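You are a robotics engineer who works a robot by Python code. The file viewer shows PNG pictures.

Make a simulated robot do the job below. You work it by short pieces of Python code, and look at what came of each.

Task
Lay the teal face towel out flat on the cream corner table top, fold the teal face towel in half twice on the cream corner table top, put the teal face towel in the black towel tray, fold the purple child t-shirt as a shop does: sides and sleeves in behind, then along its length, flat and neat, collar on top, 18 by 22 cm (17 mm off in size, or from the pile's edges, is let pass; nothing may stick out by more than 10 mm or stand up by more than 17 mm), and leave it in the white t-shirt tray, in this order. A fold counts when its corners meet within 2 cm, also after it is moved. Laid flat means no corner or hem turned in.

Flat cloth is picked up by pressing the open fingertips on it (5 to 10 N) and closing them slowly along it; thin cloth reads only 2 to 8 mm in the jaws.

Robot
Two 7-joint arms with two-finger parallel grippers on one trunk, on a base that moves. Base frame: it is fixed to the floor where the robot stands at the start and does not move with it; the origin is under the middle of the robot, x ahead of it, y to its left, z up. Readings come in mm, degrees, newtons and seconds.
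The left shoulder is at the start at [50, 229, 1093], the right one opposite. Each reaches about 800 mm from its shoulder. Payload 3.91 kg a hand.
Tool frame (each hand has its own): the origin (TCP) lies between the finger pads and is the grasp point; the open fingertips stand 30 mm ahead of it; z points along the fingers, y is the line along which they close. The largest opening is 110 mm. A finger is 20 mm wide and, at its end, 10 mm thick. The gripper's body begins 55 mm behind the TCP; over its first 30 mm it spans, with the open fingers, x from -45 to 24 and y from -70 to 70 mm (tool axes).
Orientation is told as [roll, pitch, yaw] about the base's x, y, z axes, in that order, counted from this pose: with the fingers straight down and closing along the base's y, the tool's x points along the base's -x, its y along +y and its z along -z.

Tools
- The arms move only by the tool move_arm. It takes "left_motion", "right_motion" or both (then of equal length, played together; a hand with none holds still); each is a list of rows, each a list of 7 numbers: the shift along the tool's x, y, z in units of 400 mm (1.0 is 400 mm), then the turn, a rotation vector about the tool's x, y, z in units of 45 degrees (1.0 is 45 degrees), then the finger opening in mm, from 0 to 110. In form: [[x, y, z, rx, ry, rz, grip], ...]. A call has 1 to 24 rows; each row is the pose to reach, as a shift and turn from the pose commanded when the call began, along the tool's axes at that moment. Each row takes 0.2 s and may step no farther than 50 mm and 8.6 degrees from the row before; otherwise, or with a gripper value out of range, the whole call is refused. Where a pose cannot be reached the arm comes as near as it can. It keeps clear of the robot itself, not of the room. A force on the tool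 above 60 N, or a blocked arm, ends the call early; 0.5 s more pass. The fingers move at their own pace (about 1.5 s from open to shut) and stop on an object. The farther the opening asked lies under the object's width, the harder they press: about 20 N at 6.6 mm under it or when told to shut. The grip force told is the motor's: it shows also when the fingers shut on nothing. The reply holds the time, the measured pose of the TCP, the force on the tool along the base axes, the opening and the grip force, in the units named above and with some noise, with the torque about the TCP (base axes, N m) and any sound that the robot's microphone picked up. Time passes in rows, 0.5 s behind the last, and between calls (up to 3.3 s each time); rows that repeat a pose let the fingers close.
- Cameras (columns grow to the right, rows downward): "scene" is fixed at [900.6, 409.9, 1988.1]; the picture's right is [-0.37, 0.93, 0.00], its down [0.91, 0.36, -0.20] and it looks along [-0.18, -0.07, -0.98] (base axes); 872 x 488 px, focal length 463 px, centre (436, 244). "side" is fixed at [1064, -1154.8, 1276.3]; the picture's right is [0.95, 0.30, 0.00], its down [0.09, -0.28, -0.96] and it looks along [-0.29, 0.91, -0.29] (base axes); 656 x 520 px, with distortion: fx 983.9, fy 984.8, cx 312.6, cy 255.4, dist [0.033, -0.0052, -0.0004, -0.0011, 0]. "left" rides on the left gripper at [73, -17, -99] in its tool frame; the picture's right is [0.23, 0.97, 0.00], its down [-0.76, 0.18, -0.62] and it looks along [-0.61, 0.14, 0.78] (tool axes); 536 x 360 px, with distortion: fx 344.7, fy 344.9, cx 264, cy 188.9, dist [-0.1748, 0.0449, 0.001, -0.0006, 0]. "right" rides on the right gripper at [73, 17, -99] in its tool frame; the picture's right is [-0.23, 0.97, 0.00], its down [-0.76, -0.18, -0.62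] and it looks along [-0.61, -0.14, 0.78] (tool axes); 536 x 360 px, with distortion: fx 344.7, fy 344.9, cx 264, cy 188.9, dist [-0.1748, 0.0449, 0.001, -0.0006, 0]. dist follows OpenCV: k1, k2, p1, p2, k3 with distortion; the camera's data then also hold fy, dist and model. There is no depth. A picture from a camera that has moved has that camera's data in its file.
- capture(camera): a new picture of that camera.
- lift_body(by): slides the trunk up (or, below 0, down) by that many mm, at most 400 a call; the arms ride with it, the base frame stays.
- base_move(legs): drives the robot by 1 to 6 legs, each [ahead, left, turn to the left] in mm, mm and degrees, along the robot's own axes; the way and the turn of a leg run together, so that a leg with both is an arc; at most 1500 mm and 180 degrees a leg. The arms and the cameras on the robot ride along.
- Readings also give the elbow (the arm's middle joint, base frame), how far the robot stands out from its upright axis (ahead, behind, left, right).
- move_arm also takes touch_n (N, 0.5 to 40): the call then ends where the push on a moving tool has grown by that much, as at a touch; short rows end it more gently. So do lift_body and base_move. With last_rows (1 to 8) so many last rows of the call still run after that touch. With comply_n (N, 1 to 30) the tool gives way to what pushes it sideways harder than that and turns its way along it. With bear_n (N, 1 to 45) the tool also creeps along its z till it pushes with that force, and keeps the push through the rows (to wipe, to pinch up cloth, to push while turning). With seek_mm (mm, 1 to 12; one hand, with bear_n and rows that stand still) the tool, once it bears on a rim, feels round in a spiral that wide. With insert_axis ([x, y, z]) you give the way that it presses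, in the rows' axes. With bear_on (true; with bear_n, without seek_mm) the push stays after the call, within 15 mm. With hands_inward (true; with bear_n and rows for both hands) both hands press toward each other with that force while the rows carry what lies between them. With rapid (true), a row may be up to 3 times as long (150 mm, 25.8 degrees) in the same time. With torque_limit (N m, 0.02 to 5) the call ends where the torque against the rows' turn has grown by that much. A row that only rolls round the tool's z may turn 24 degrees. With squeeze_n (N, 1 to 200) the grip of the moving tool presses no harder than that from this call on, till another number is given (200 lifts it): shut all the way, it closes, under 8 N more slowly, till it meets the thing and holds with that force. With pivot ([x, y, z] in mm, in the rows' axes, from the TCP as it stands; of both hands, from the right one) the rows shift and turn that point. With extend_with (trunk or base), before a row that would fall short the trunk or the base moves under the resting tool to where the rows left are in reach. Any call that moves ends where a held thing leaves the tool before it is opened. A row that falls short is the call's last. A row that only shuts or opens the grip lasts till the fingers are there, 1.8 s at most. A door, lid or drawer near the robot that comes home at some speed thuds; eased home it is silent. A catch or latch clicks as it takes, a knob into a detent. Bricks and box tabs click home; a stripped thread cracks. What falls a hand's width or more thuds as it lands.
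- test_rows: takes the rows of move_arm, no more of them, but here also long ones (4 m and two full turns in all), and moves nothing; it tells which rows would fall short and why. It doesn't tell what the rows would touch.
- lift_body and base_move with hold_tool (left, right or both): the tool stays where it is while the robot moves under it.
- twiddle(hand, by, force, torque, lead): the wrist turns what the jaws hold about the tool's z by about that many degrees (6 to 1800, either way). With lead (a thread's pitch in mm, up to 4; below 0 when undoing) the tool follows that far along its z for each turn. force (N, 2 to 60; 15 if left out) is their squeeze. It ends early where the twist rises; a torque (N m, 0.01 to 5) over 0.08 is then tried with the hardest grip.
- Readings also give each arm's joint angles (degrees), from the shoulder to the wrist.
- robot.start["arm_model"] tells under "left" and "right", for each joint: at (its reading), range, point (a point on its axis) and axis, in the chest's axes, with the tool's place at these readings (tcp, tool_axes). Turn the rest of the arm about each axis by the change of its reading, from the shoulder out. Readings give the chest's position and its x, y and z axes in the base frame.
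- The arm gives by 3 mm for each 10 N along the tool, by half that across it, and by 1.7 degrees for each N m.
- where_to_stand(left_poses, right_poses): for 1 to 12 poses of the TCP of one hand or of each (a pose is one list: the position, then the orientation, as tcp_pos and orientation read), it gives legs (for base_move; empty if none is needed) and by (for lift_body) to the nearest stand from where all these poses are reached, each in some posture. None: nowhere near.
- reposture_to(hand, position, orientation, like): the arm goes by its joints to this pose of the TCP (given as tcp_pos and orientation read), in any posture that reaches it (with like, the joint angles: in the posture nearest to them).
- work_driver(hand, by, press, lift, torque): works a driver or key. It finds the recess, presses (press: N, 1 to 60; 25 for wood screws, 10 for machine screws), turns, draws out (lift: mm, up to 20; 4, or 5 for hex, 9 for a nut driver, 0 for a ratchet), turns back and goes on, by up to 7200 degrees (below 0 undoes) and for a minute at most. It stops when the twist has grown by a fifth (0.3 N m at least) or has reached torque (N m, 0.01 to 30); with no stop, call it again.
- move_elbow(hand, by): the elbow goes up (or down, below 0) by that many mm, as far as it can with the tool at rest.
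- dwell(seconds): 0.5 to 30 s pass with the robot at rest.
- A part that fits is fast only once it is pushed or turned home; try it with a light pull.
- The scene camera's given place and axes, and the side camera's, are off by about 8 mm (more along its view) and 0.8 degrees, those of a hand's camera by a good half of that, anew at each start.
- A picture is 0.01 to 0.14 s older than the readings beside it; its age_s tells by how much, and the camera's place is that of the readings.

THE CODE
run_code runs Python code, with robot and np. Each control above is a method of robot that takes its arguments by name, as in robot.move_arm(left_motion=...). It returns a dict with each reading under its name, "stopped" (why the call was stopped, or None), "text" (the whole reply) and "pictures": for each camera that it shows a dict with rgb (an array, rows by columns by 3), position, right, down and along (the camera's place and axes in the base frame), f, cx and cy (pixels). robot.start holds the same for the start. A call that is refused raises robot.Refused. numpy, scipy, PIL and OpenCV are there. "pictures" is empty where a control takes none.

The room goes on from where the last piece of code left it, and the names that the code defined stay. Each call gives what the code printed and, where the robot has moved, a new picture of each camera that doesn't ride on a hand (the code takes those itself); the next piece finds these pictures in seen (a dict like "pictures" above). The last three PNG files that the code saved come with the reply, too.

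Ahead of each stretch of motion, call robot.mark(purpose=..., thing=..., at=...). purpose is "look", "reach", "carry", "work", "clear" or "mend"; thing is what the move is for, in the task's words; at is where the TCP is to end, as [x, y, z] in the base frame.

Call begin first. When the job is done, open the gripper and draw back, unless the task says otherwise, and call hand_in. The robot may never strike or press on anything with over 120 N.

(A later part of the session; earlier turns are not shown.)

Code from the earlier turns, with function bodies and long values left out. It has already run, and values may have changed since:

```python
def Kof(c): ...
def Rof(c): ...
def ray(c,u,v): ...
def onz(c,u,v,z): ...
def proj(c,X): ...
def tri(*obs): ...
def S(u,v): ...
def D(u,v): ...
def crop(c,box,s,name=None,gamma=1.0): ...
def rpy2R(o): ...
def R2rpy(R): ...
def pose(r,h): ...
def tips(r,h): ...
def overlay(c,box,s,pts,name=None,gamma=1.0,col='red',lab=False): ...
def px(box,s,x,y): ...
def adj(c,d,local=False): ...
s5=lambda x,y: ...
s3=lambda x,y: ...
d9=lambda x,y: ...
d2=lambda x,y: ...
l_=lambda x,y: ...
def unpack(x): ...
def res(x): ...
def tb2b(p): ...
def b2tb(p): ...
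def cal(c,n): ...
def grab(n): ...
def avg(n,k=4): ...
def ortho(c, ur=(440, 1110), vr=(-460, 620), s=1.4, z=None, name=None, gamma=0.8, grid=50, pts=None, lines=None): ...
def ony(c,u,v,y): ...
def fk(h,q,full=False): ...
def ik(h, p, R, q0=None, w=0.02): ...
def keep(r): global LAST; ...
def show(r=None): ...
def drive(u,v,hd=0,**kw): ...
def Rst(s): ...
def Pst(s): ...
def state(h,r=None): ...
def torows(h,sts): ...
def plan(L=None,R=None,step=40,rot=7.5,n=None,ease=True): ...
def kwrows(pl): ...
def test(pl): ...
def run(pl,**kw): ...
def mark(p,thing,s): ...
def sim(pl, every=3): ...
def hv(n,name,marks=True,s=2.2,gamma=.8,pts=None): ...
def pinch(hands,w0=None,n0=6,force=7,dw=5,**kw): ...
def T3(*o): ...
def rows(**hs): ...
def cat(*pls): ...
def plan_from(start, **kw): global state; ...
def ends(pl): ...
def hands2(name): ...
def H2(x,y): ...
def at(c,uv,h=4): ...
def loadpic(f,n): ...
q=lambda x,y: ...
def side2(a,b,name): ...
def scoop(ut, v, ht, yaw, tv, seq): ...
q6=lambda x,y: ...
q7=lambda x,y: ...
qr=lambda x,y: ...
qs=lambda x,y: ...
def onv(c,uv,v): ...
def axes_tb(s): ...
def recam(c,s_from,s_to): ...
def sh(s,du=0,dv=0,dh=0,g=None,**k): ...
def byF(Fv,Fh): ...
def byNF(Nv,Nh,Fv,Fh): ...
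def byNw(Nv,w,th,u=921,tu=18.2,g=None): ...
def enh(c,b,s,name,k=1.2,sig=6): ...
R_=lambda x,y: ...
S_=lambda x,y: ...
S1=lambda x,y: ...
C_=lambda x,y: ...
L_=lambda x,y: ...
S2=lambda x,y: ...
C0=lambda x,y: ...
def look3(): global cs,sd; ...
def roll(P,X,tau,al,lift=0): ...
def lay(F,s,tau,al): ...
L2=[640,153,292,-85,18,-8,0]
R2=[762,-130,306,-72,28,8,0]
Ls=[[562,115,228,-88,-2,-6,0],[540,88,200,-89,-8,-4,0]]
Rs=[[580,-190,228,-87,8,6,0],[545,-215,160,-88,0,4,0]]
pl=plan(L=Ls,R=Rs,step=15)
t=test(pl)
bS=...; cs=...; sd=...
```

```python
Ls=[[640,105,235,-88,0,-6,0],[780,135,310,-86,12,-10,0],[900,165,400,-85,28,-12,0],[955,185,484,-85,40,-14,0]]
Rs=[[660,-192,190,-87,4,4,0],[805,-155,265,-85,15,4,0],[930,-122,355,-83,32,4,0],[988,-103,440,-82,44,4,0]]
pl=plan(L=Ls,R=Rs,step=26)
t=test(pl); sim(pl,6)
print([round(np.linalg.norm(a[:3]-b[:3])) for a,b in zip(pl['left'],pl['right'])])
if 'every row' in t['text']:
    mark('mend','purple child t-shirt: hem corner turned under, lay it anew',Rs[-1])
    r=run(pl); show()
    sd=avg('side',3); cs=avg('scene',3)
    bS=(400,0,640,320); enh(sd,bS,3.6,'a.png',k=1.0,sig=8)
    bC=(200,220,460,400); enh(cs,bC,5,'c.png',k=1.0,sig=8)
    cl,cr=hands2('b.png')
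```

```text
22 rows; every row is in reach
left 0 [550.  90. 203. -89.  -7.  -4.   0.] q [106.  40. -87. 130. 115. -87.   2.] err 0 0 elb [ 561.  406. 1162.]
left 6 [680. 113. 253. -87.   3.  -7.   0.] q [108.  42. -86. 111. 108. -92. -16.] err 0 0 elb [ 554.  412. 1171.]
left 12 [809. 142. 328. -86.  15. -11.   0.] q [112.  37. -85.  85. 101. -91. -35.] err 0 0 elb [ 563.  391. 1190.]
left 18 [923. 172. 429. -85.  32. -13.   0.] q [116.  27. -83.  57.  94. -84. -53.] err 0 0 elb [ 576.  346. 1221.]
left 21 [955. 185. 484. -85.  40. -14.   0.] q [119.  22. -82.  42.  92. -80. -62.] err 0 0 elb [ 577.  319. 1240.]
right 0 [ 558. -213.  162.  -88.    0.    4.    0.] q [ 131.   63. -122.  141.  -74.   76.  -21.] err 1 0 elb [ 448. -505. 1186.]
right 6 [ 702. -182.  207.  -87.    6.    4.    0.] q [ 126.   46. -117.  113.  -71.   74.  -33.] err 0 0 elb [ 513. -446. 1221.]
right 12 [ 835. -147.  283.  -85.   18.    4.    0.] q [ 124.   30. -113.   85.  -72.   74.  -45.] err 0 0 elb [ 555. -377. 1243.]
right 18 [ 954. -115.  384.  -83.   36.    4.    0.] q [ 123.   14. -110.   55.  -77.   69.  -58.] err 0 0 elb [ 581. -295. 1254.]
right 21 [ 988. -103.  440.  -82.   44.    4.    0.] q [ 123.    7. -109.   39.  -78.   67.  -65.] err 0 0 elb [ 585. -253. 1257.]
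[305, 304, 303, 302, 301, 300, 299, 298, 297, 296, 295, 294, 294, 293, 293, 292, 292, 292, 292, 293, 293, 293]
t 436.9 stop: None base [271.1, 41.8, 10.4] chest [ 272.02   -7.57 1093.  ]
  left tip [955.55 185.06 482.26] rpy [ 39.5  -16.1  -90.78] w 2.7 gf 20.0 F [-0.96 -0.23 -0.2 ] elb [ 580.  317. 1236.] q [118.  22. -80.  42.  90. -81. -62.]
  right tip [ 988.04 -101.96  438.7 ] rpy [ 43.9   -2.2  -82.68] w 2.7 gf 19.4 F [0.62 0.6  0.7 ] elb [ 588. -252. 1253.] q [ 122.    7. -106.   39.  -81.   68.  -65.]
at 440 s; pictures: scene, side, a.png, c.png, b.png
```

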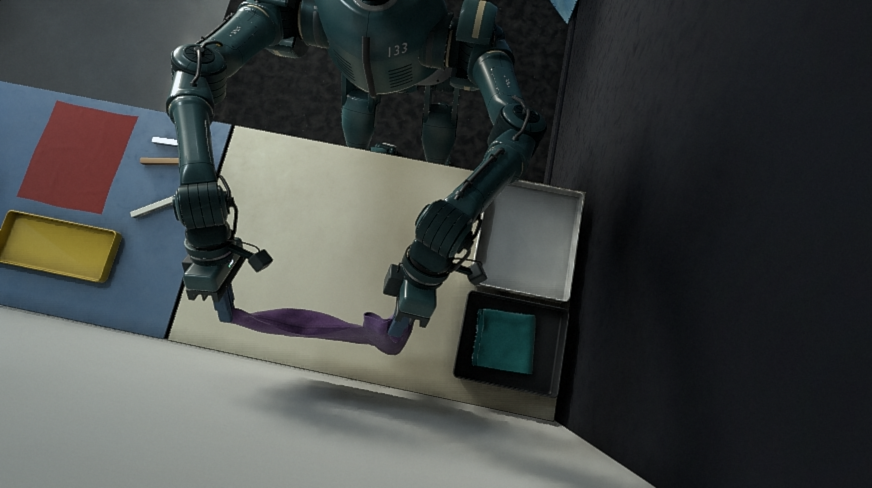

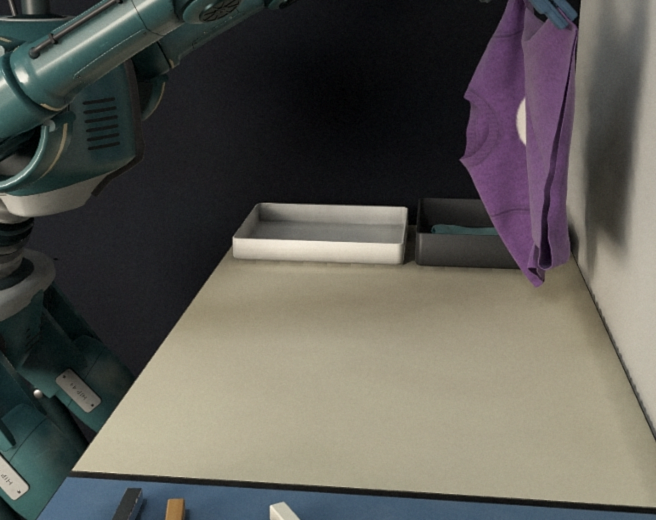

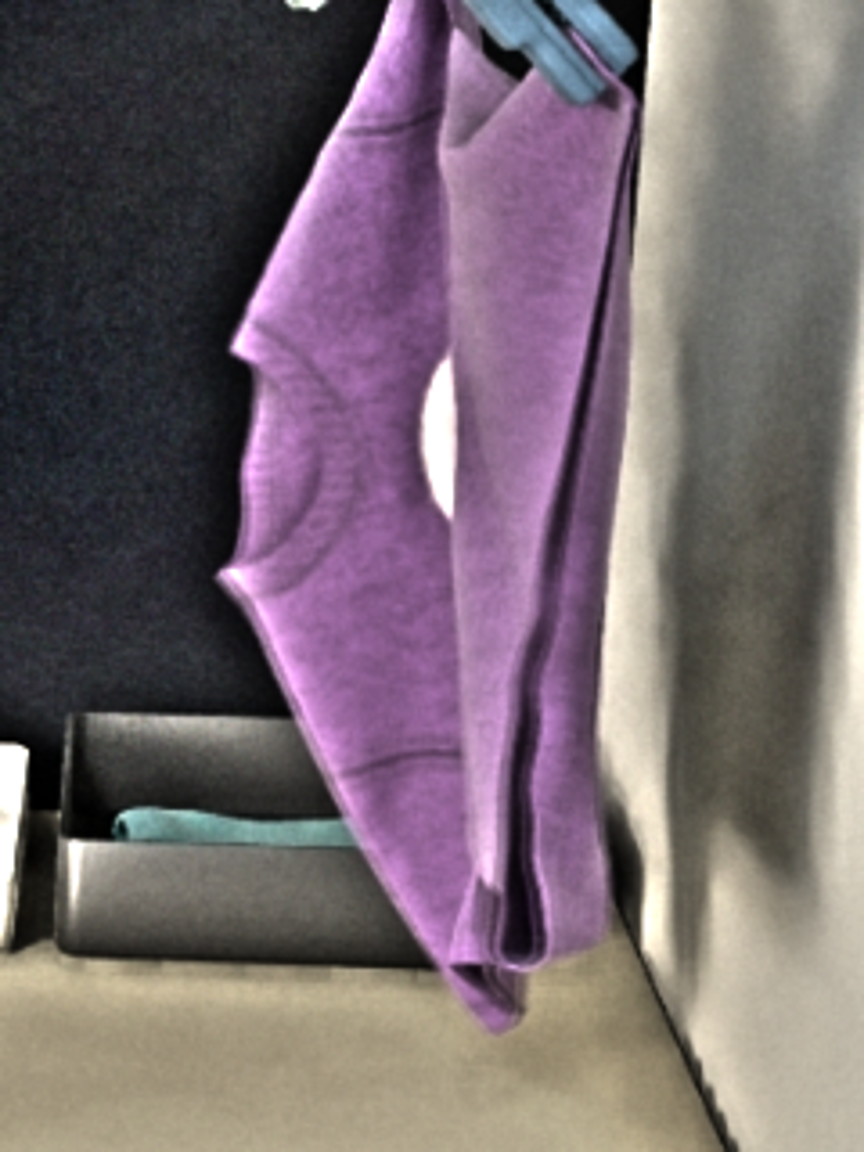

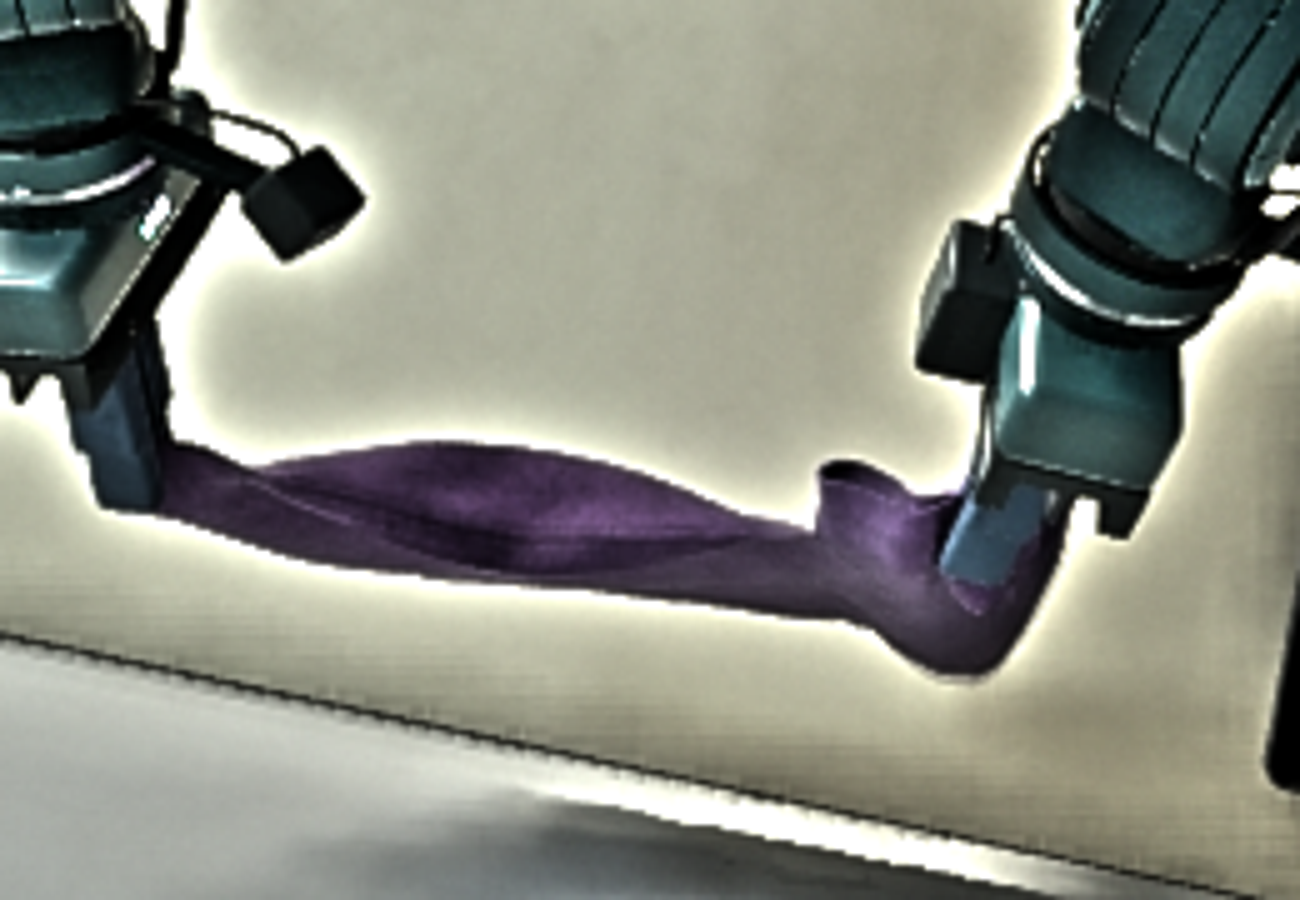

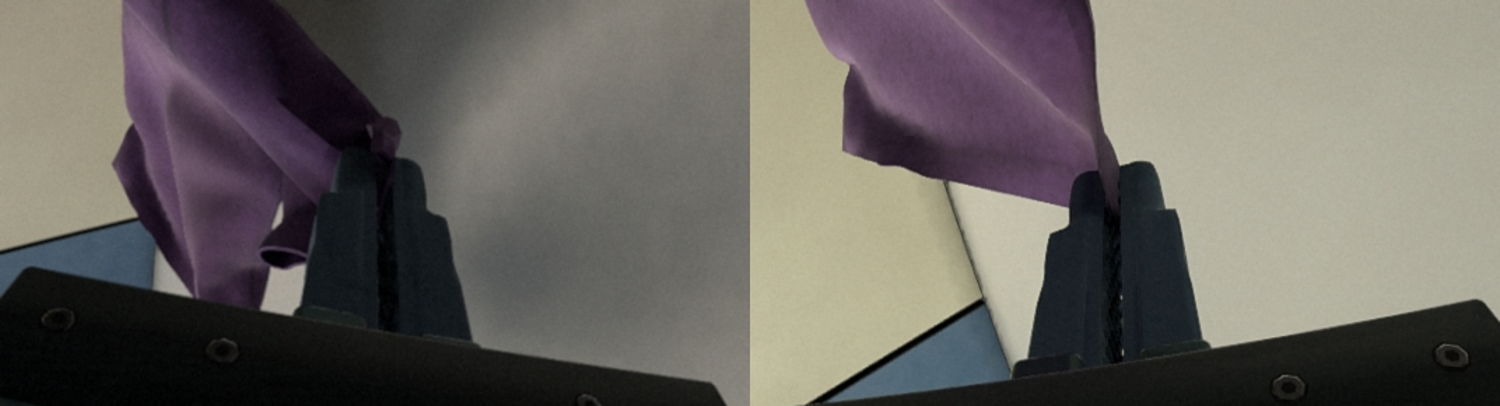

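```python
print([onv(sd,p,v).round() for p,v in (((545,268),-135),((538,287),150))])
Ls=[[945,262,470,-84,34,-22,0],[880,250,428,-84,28,-22,0],[800,230,382,-85,18,-18,0]]
Rs=[[985,-26,476,-80,50,10,0],[922,-38,434,-80,38,8,0],[848,-58,387,-80,20,5,0]]
pl=plan(L=Ls,R=Rs,step=18)
t=test(pl); sim(pl,6)
print([round(np.linalg.norm(a[:3]-b[:3])) for a,b in zip(pl['left'],pl['right'])])
if 'every row' in t['text']:
    mark('work','purple child t-shirt: lay it face down',Rs[-1])
    r=run(pl); show()
    sd=avg('side',3); cs=avg('scene',3)
    bS=(320,30,600,350); enh(sd,bS,3.4,'a.png',k=1.0,sig=8)
    ortho(cs,(550,1050),(-250,350),2,name='c.png')
    cl,cr=hands2('b.png')
```

```text
[array([ 981., -135.,  144.]), array([1006.,  150.,   24.])]
15 rows; every row is in reach
left 0 [955. 193. 482. -85.  39. -15.   0.] q [118.  22. -79.  41.  91. -82. -63.] err 0 0 elb [ 579.  321. 1235.]
left 6 [919. 258. 452. -84.  31. -22.   0.] q [115.  33. -75.  46.  98. -89. -66.] err 0 0 elb [ 564.  377. 1211.]
left 12 [824. 237. 395. -85.  21. -20.   0.] q [112.  47. -76.  77. 103. -94. -49.] err 0 0 elb [ 528.  436. 1181.]
left 14 [800. 230. 382. -85.  18. -18.   0.] q [112.  49. -76.  83. 105. -96. -45.] err 0 0 elb [ 523.  442. 1179.]
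right 0 [988. -94. 444. -82.  45.   5.   0.] q [ 122.    6. -106.   39.  -81.   68.  -64.] err 0 0 elb [ 587. -250. 1255.]
right 6 [961. -30. 460. -80.  46.   9.   0.] q [ 125.    3. -104.   43.  -80.   67.  -58.] err 0 0 elb [ 579. -235. 1267.]
right 12 [870. -51. 401. -80.  26.   6.   0.] q [ 127.   12. -103.   60.  -71.   82.  -52.] err 0 0 elb [ 571. -280. 1274.]
right 14 [848. -58. 387. -80.  20.   5.   0.] q [ 127.   13. -103.   62.  -68.   86.  -52.] err 0 0 elb [ 571. -286. 1272.]
[292, 291, 290, 290, 290, 291, 291, 291, 291, 291, 291, 291, 292, 292, 292]
t 443.5 stop: None base [271.1, 41.8, 10.4] chest [ 272.25   -7.4  1093.3 ]
  left tip [800.39 230.68 381.45] rpy [ 17.1  -19.4  -87.78] w 2.7 gf 20.3 F [-0.21 -0.06 -0.1 ] elb [ 521.  443. 1182.] q [113.  49. -78.  83. 106. -95. -45.]
  right tip [847.82 -57.53 386.31] rpy [ 20.5    1.6  -79.88] w 2.7 gf 20.4 F [-0.33  0.97  0.4 ] elb [ 570. -285. 1275.] q [ 127.   13. -104.   62.  -67.   85.  -52.]
at 446 s; pictures: scene, side, a.png, c.png, b.png
```

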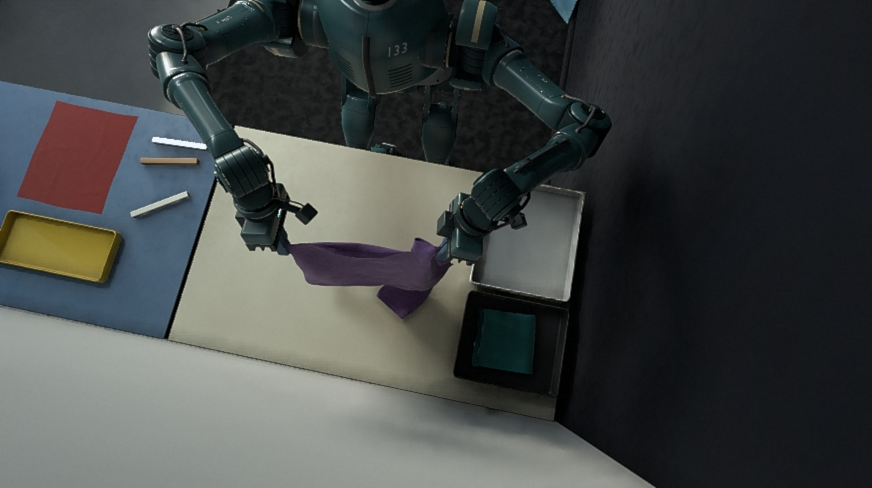

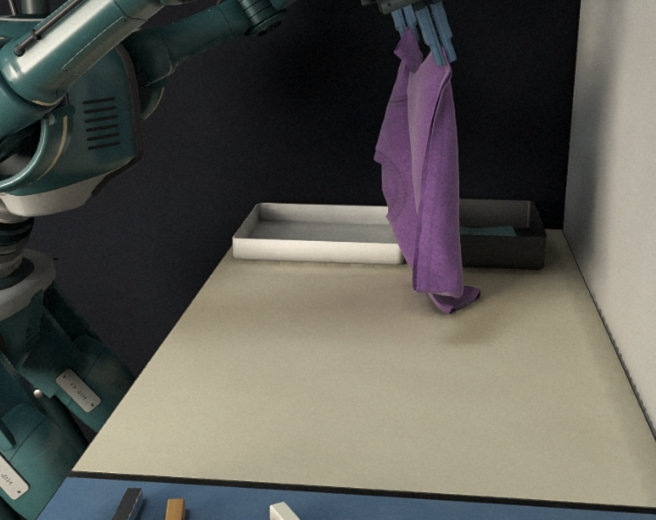

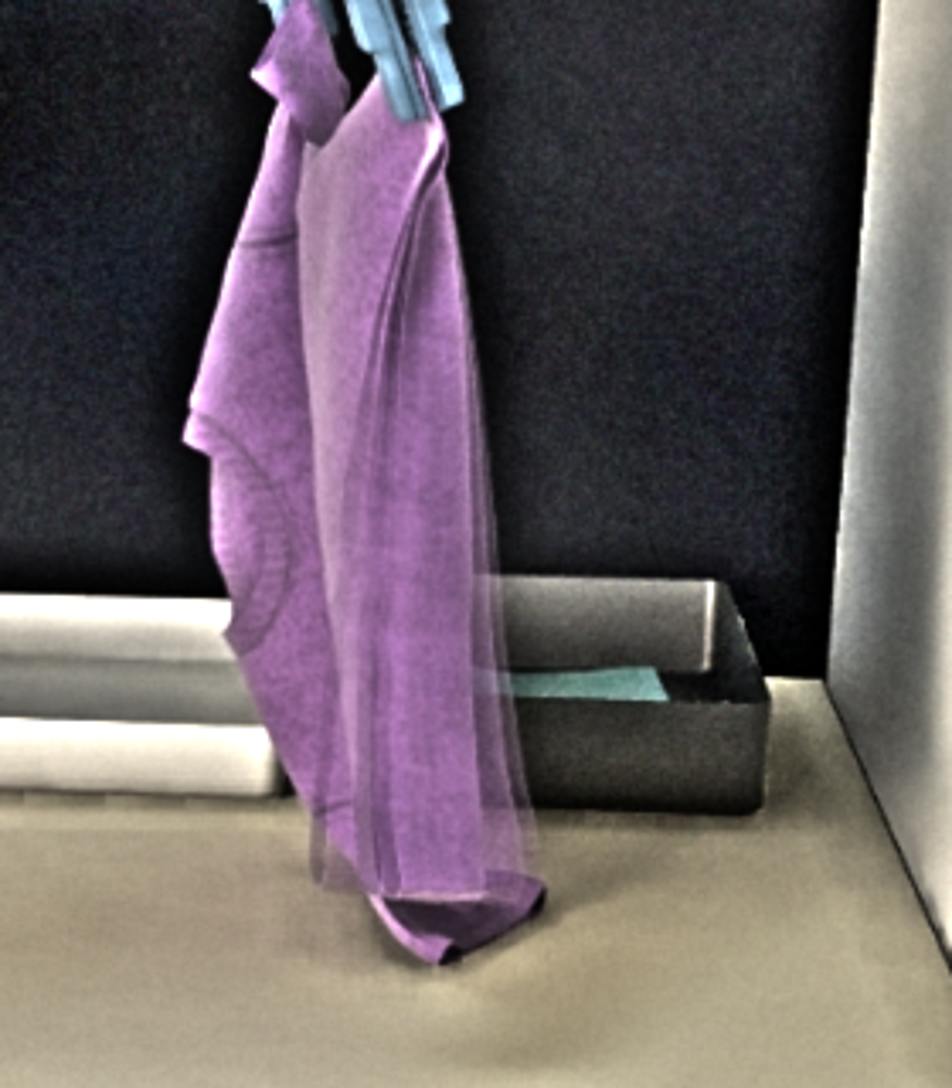

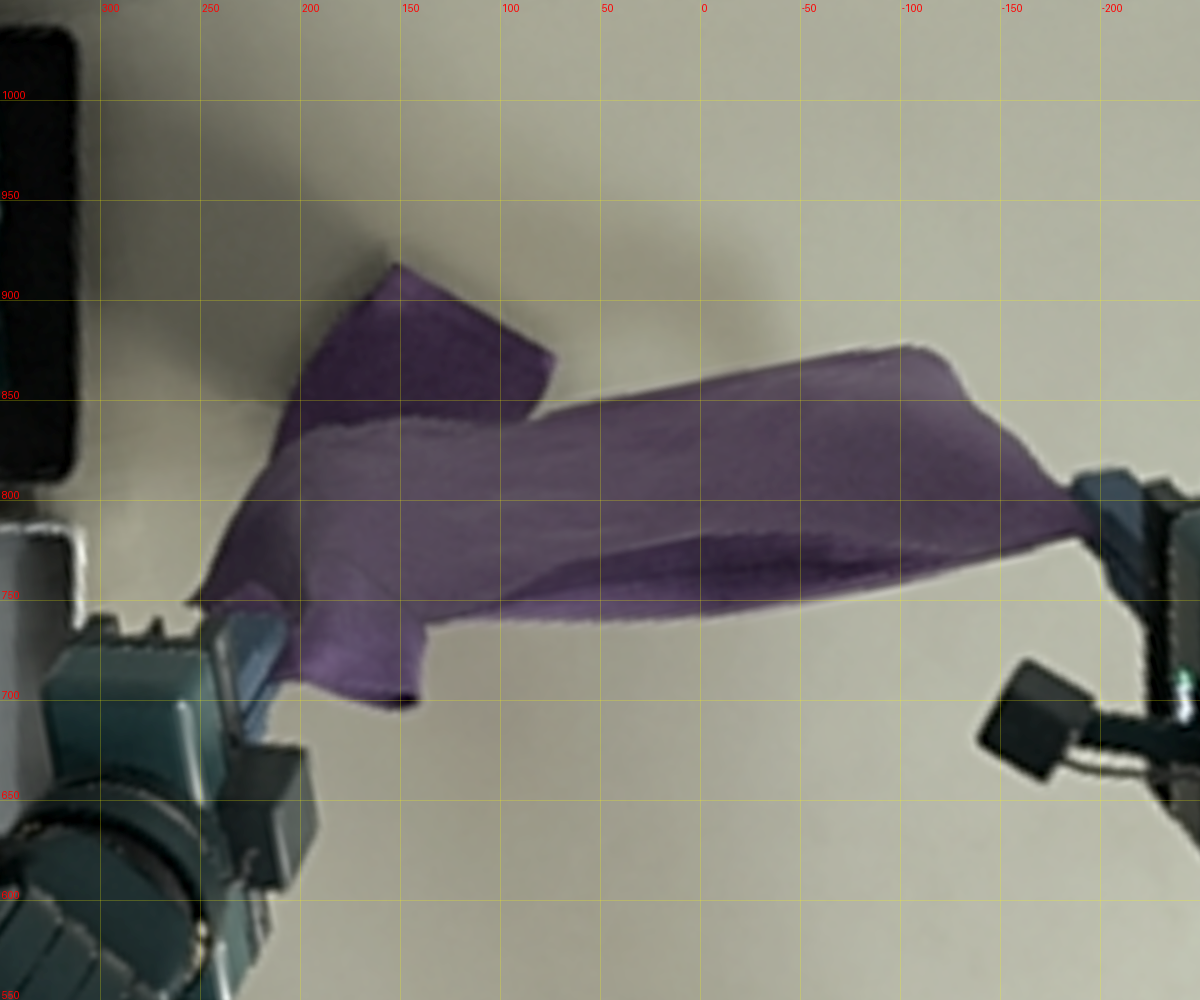

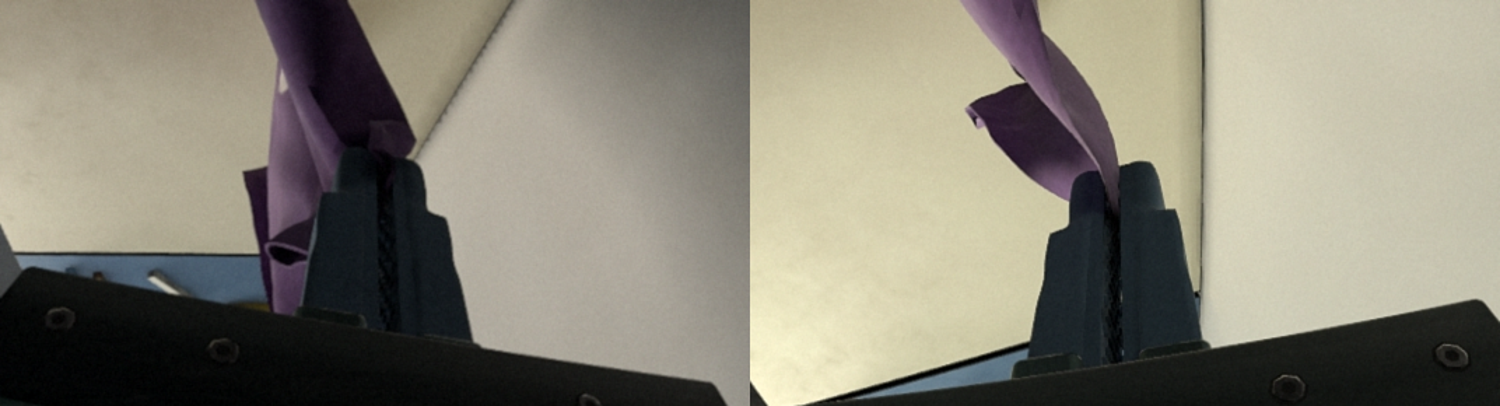

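```python
Ls=[[790,180,376,-86,12,-14,0],[780,130,374,-88,6,-8,0]]
Rs=[[835,-112,350,-82,12,6,0],[820,-160,310,-84,4,8,0]]
pl=plan(L=Ls,R=Rs,step=14)
t=test(pl)
print([round(np.linalg.norm(a[:3]-b[:3])) for a,b in zip(pl['left'],pl['right'])])
if 'every row' in t['text']:
    mark('work','purple child t-shirt: lay it face down',Rs[-1])
    r=run(pl); show()
    sd=avg('side',3); cs=avg('scene',3)
    bS=(300,60,580,400); enh(sd,bS,3.4,'a.png',k=1.0,sig=8)
    ortho(cs,(550,1050),(-280,320),2,name='c.png')
    cl,cr=hands2('b.png')
```

```text
11 rows; every row is in reach
[293, 294, 295, 295, 296, 297, 297, 298, 299, 299, 300]
t 448.4 stop: None base [271.1, 41.8, 10.4] chest [ 272.     -7.66 1092.4 ]
  left tip [780.51 130.08 373.75] rpy [  5.7   -8.1  -88.68] w 2.7 gf 19.5 F [-0.49  0.09 -0.4 ] elb [ 572.  357. 1218.] q [ 116.   30.  -83.   75.  109. -105.  -38.]
  right tip [ 820.97 -159.58  310.07] rpy [  5.     7.5  -83.38] w 2.7 gf 19.5 F [0.21 0.57 0.1 ] elb [ 567. -366. 1233.] q [ 121.   28. -107.   70.  -61.   90.  -56.]
at 449 s; pictures: scene, side, a.png, c.png, b.png
```

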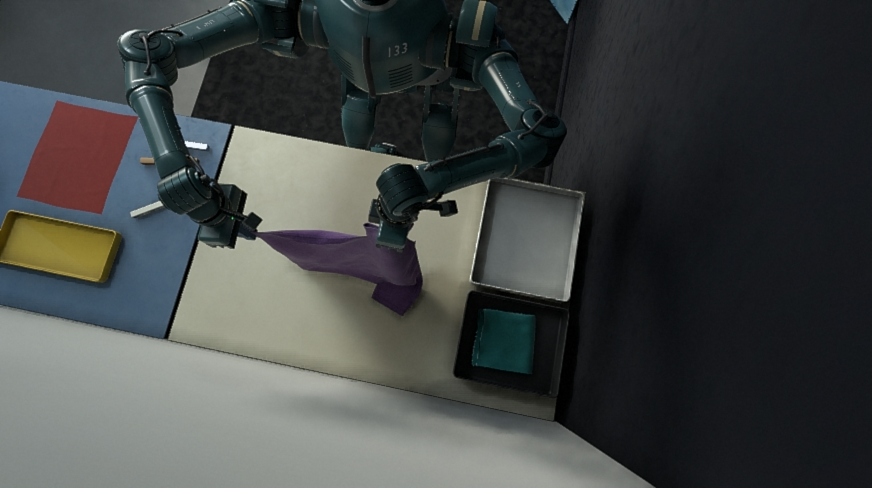

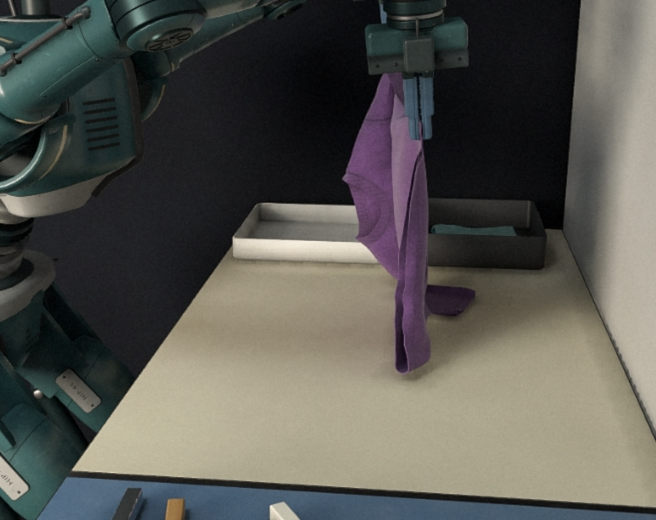

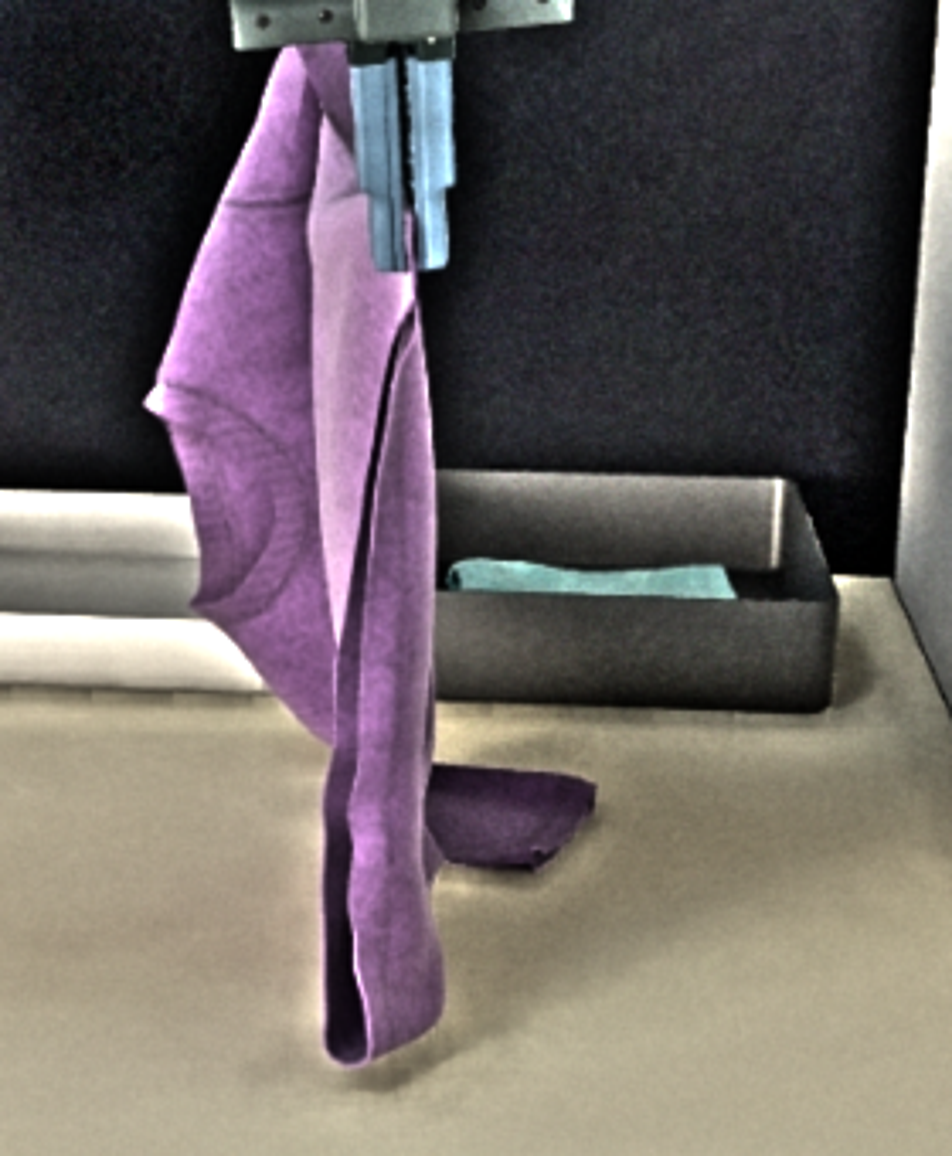

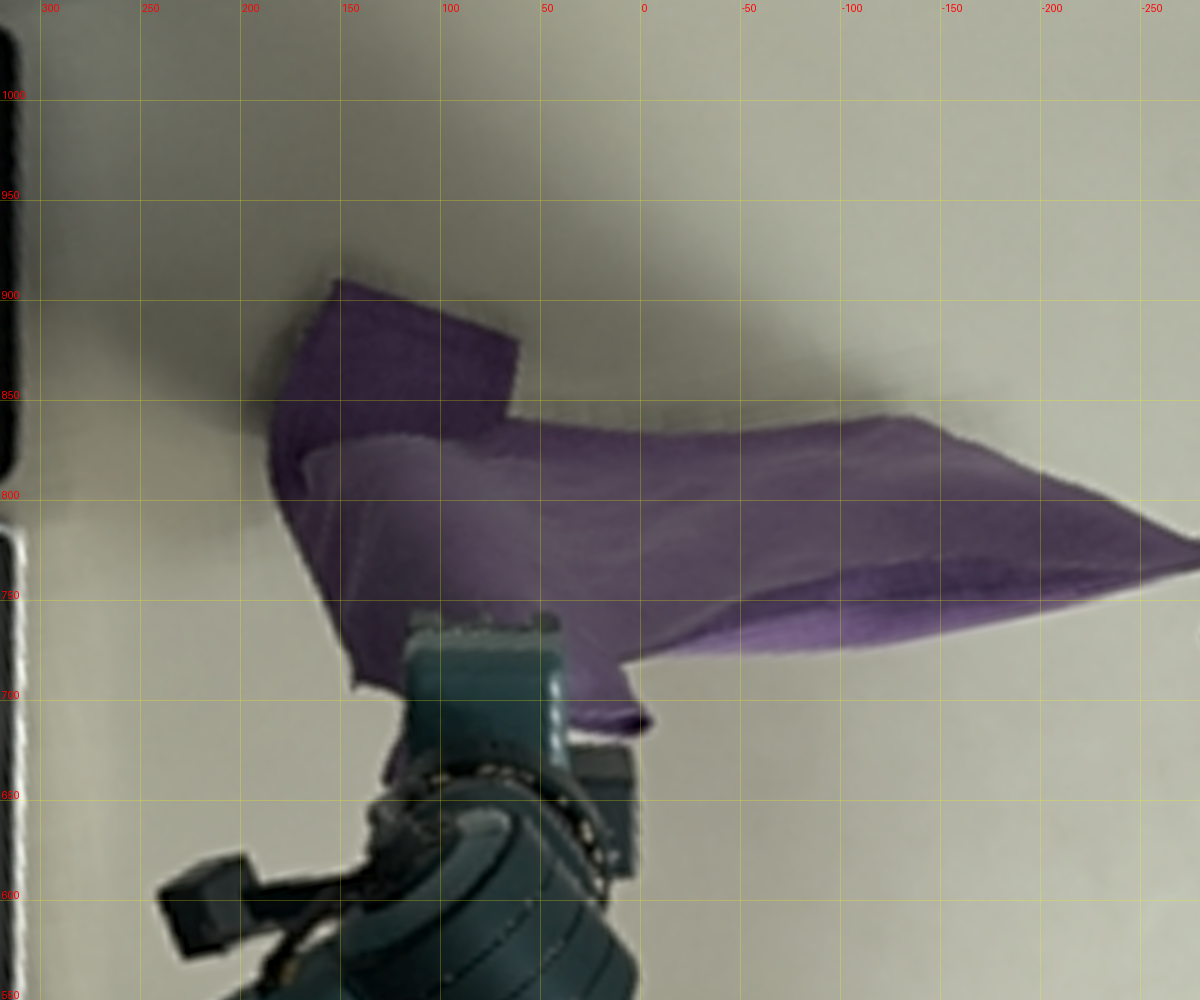

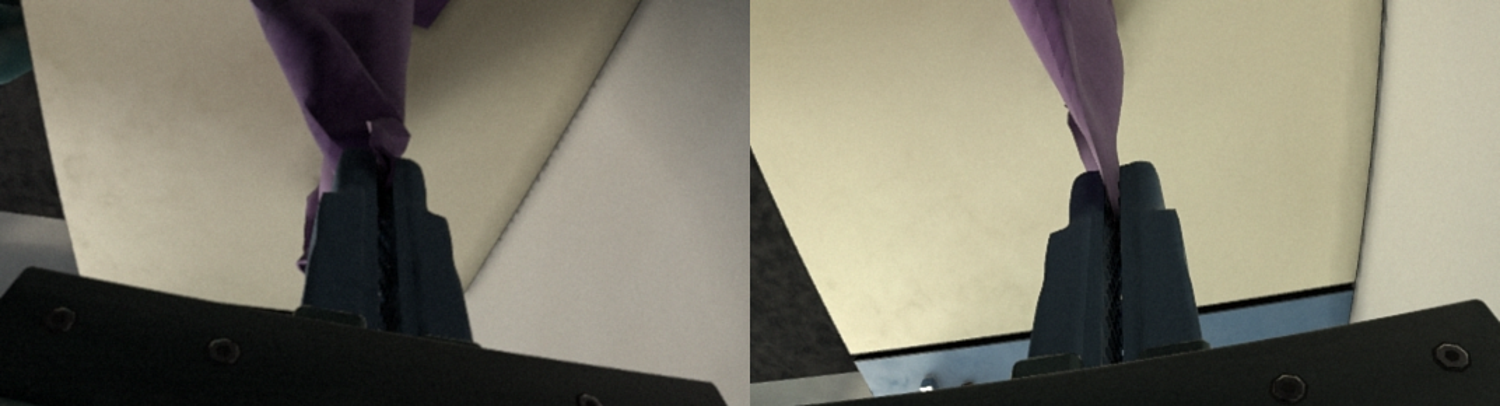

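```python
Ls=[[770,128,360,-88,6,-8,0],[722,130,333,-88,8,-8,0]]
Rs=[[803,-168,291,-80,6,8,0],[728,-172,258,-80,12,8,0]]
pl=plan(L=Ls,R=Rs,step=12)
t=test(pl)
print([round(np.linalg.norm(a[:3]-b[:3])) for a,b in zip(pl['left'],pl['right'])])
if 'every row' in t['text']:
    mark('work','purple child t-shirt: lay it face down',Rs[-1])
    r=run(pl); show()
    sd=avg('side',3); cs=avg('scene',3)
    bS=(260,80,540,420); enh(sd,bS,3.4,'a.png',k=1.0,sig=8)
    ortho(cs,(500,1000),(-280,320),2,name='c.png')
    cl,cr=hands2('b.png')
```

```text
11 rows; every row is in reach
[301, 304, 306, 307, 308, 308, 309, 310, 310, 311, 311]
t 451.7 stop: None base [271.1, 41.8, 10.4] chest [ 271.77   -7.82 1092.2 ]
  left tip [721.39 129.39 333.2 ] rpy [  7.9   -8.3  -88.38] w 2.7 gf 20.0 F [-0.55 -0.21 -0.2 ] elb [ 552.  403. 1196.] q [114.  39. -81.  98. 109. -99. -25.]
  right tip [ 727.88 -172.53  258.24] rpy [ 13.2    5.7  -79.58] w 2.7 gf 19.9 F [ 0.06  0.9  -0.2 ] elb [ 510. -448. 1221.] q [ 126.   47. -109.  109.  -71.   77.  -41.]
at 452 s; pictures: scene, side, a.png, c.png, b.png
```

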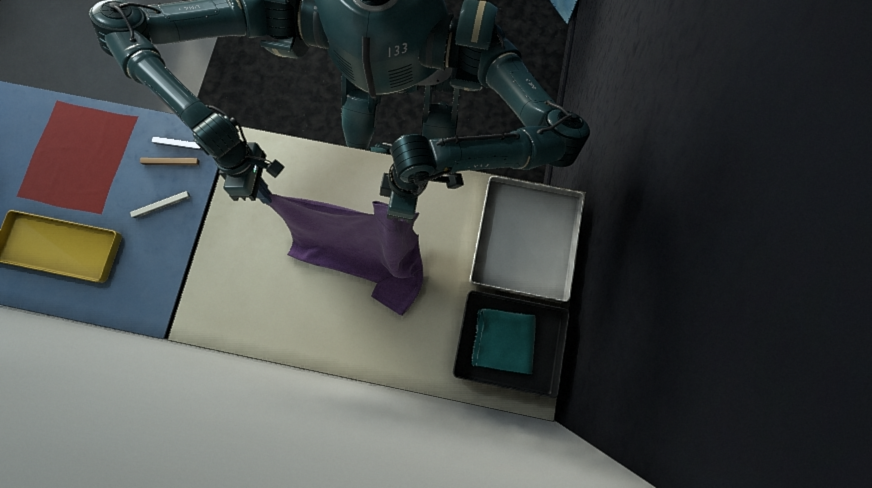

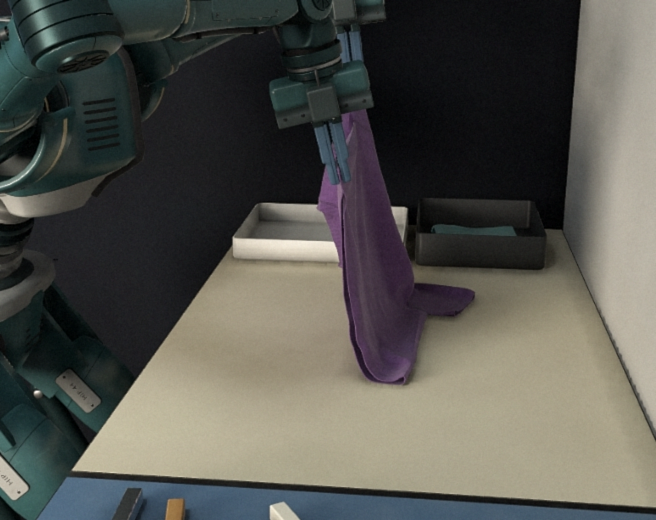

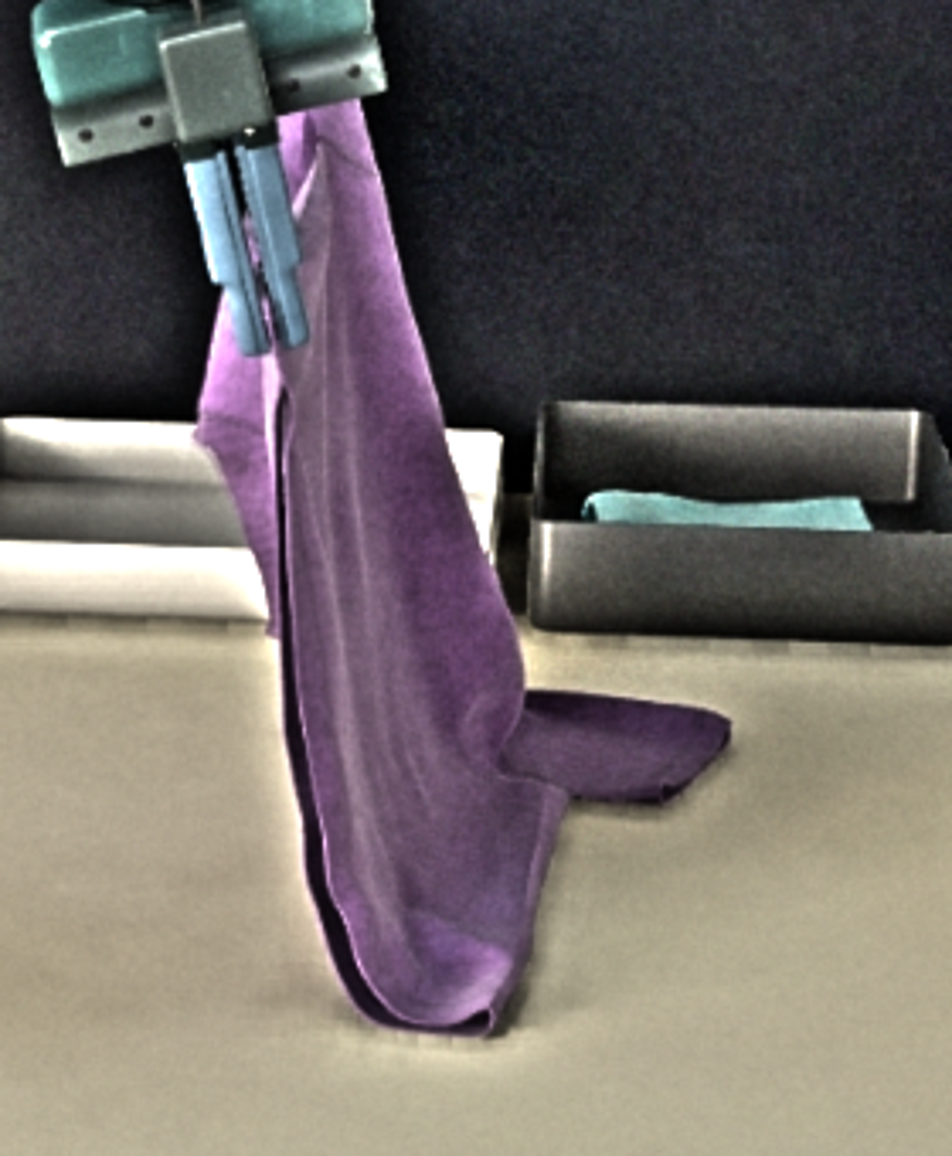

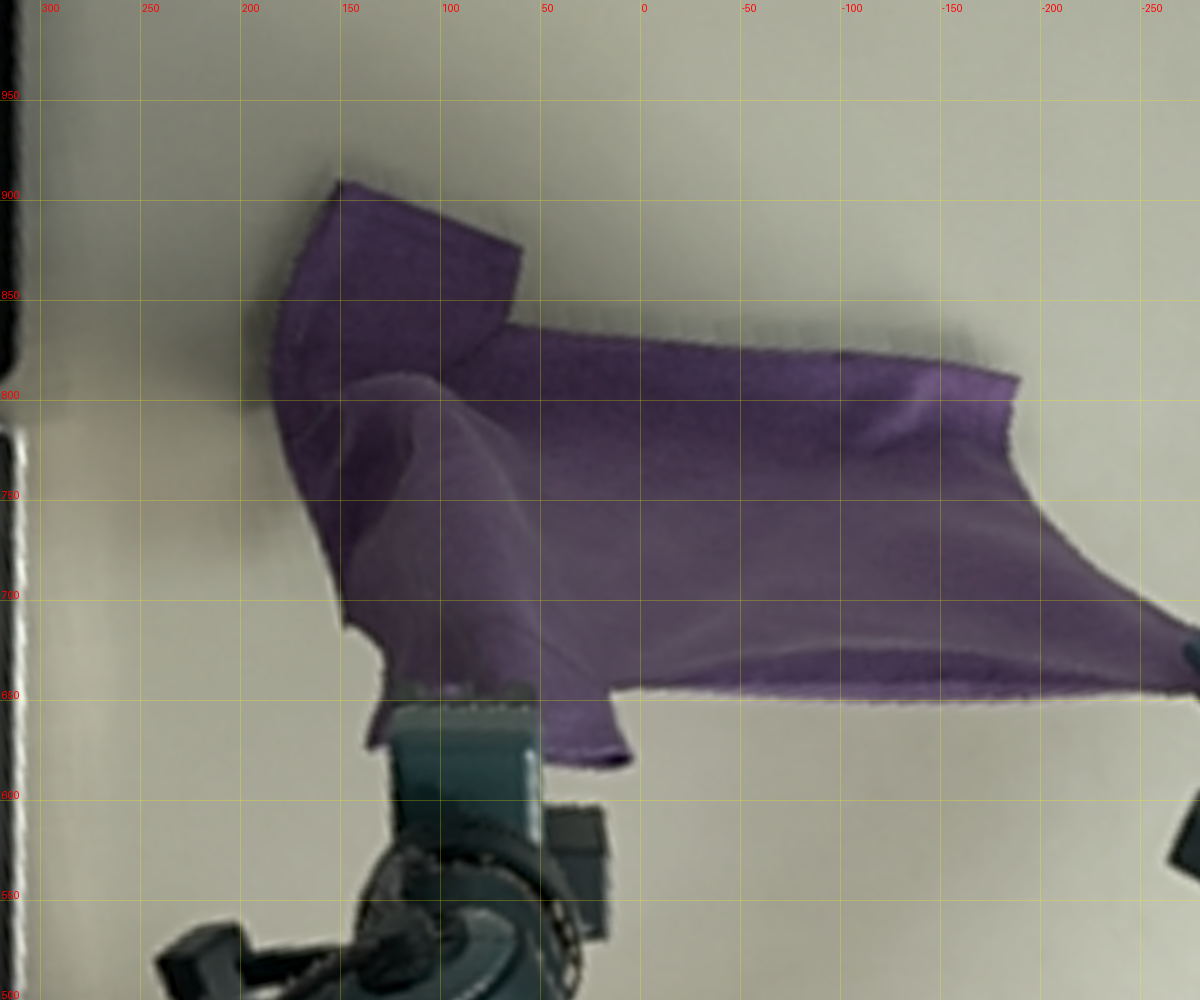

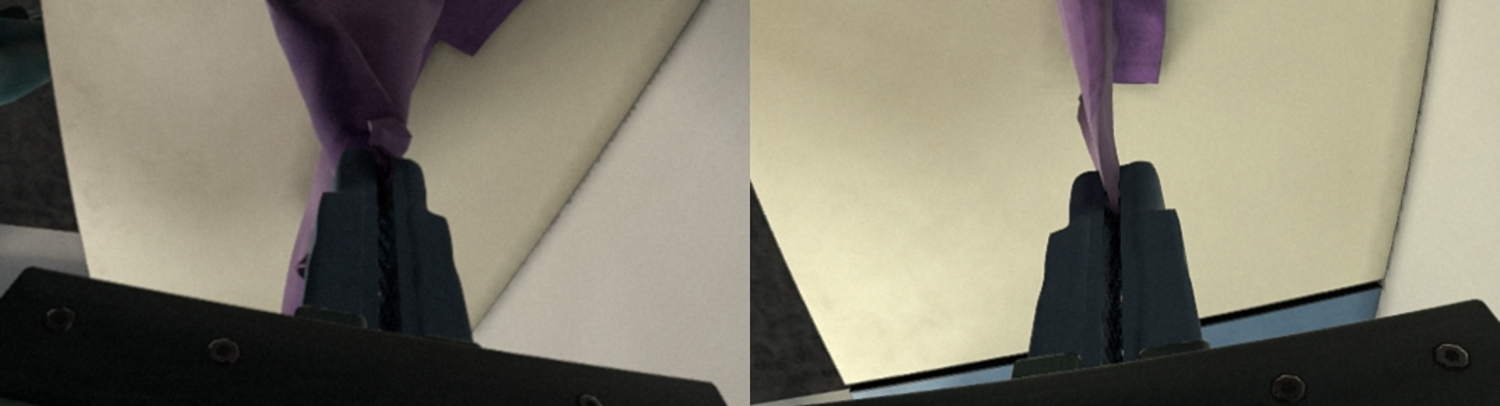

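```python
Ls=[[690,180,322,-90,10,-14,0],[640,205,292,-90,10,-16,0]]
Rs=[[730,-120,256,-78,12,4,0],[715,-100,252,-76,14,2,0]]
pl=plan(L=Ls,R=Rs,step=14)
t=test(pl); sim(pl,5)
print([round(np.linalg.norm(a[:3]-b[:3])) for a,b in zip(pl['left'],pl['right'])])
if 'every row' in t['text']:
    mark('work','purple child t-shirt: lay it face down',Ls[-1])
    r=run(pl); show()
    sd=avg('side',3); cs=avg('scene',3)
    bS=(220,80,520,420); enh(sd,bS,3.4,'a.png',k=1.0,sig=8)
    ortho(cs,(500,1000),(-280,320),2,name='c.png')
    cl,cr=hands2('b.png')
```

```text
11 rows; every row is in reach
left 0 [719. 135. 333. -88.   8.  -9.   0.] q [113.  41. -81.  99. 109. -99. -25.] err 0 0 elb [ 547.  410. 1193.]
left 5 [685. 184. 320. -90.  10. -14.   0.] q [111.  56. -78. 111. 111. -95. -30.] err 0 0 elb [ 497.  467. 1164.]
left 10 [640. 205. 292. -90.  10. -16.   0.] q [109.  67. -77. 122. 113. -92. -29.] err 0 0 elb [ 452.  499. 1142.]
right 0 [ 728. -166.  258.  -80.   12.    7.    0.] q [ 126.   45. -109.  109.  -71.   77.  -40.] err 0 0 elb [ 514. -443. 1223.]
right 5 [ 730. -117.  256.  -78.   12.    4.    0.] q [ 126.   34. -109.  106.  -71.   77.  -35.] err 0 0 elb [ 543. -396. 1242.]
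right 10 [ 715. -100.  252.  -76.   14.    2.    0.] q [ 127.   32. -109.  109.  -73.   76.  -31.] err 0 0 elb [ 545. -383. 1251.]
[311, 310, 309, 309, 309, 310, 312, 313, 314, 316, 317]
t 455.2 stop: None base [271.1, 41.8, 10.4] chest [ 272.1    -7.68 1092.8 ]
  left tip [639.86 205.15 291.87] rpy [ 10.   -15.8  -91.48] w 2.7 gf 20.4 F [-0.37 -0.34 -0.2 ] elb [ 452.  499. 1142.] q [109.  67. -77. 122. 113. -92. -29.]
  right tip [714.69 -99.55 252.61] rpy [ 14.1   -1.5  -76.18] w 2.7 gf 20.3 F [-0.13  0.43  0.  ] elb [ 545. -383. 1252.] q [ 127.   32. -109.  109.  -73.   76.  -31.]
at 456 s; pictures: scene, side, a.png, c.png, b.png
```

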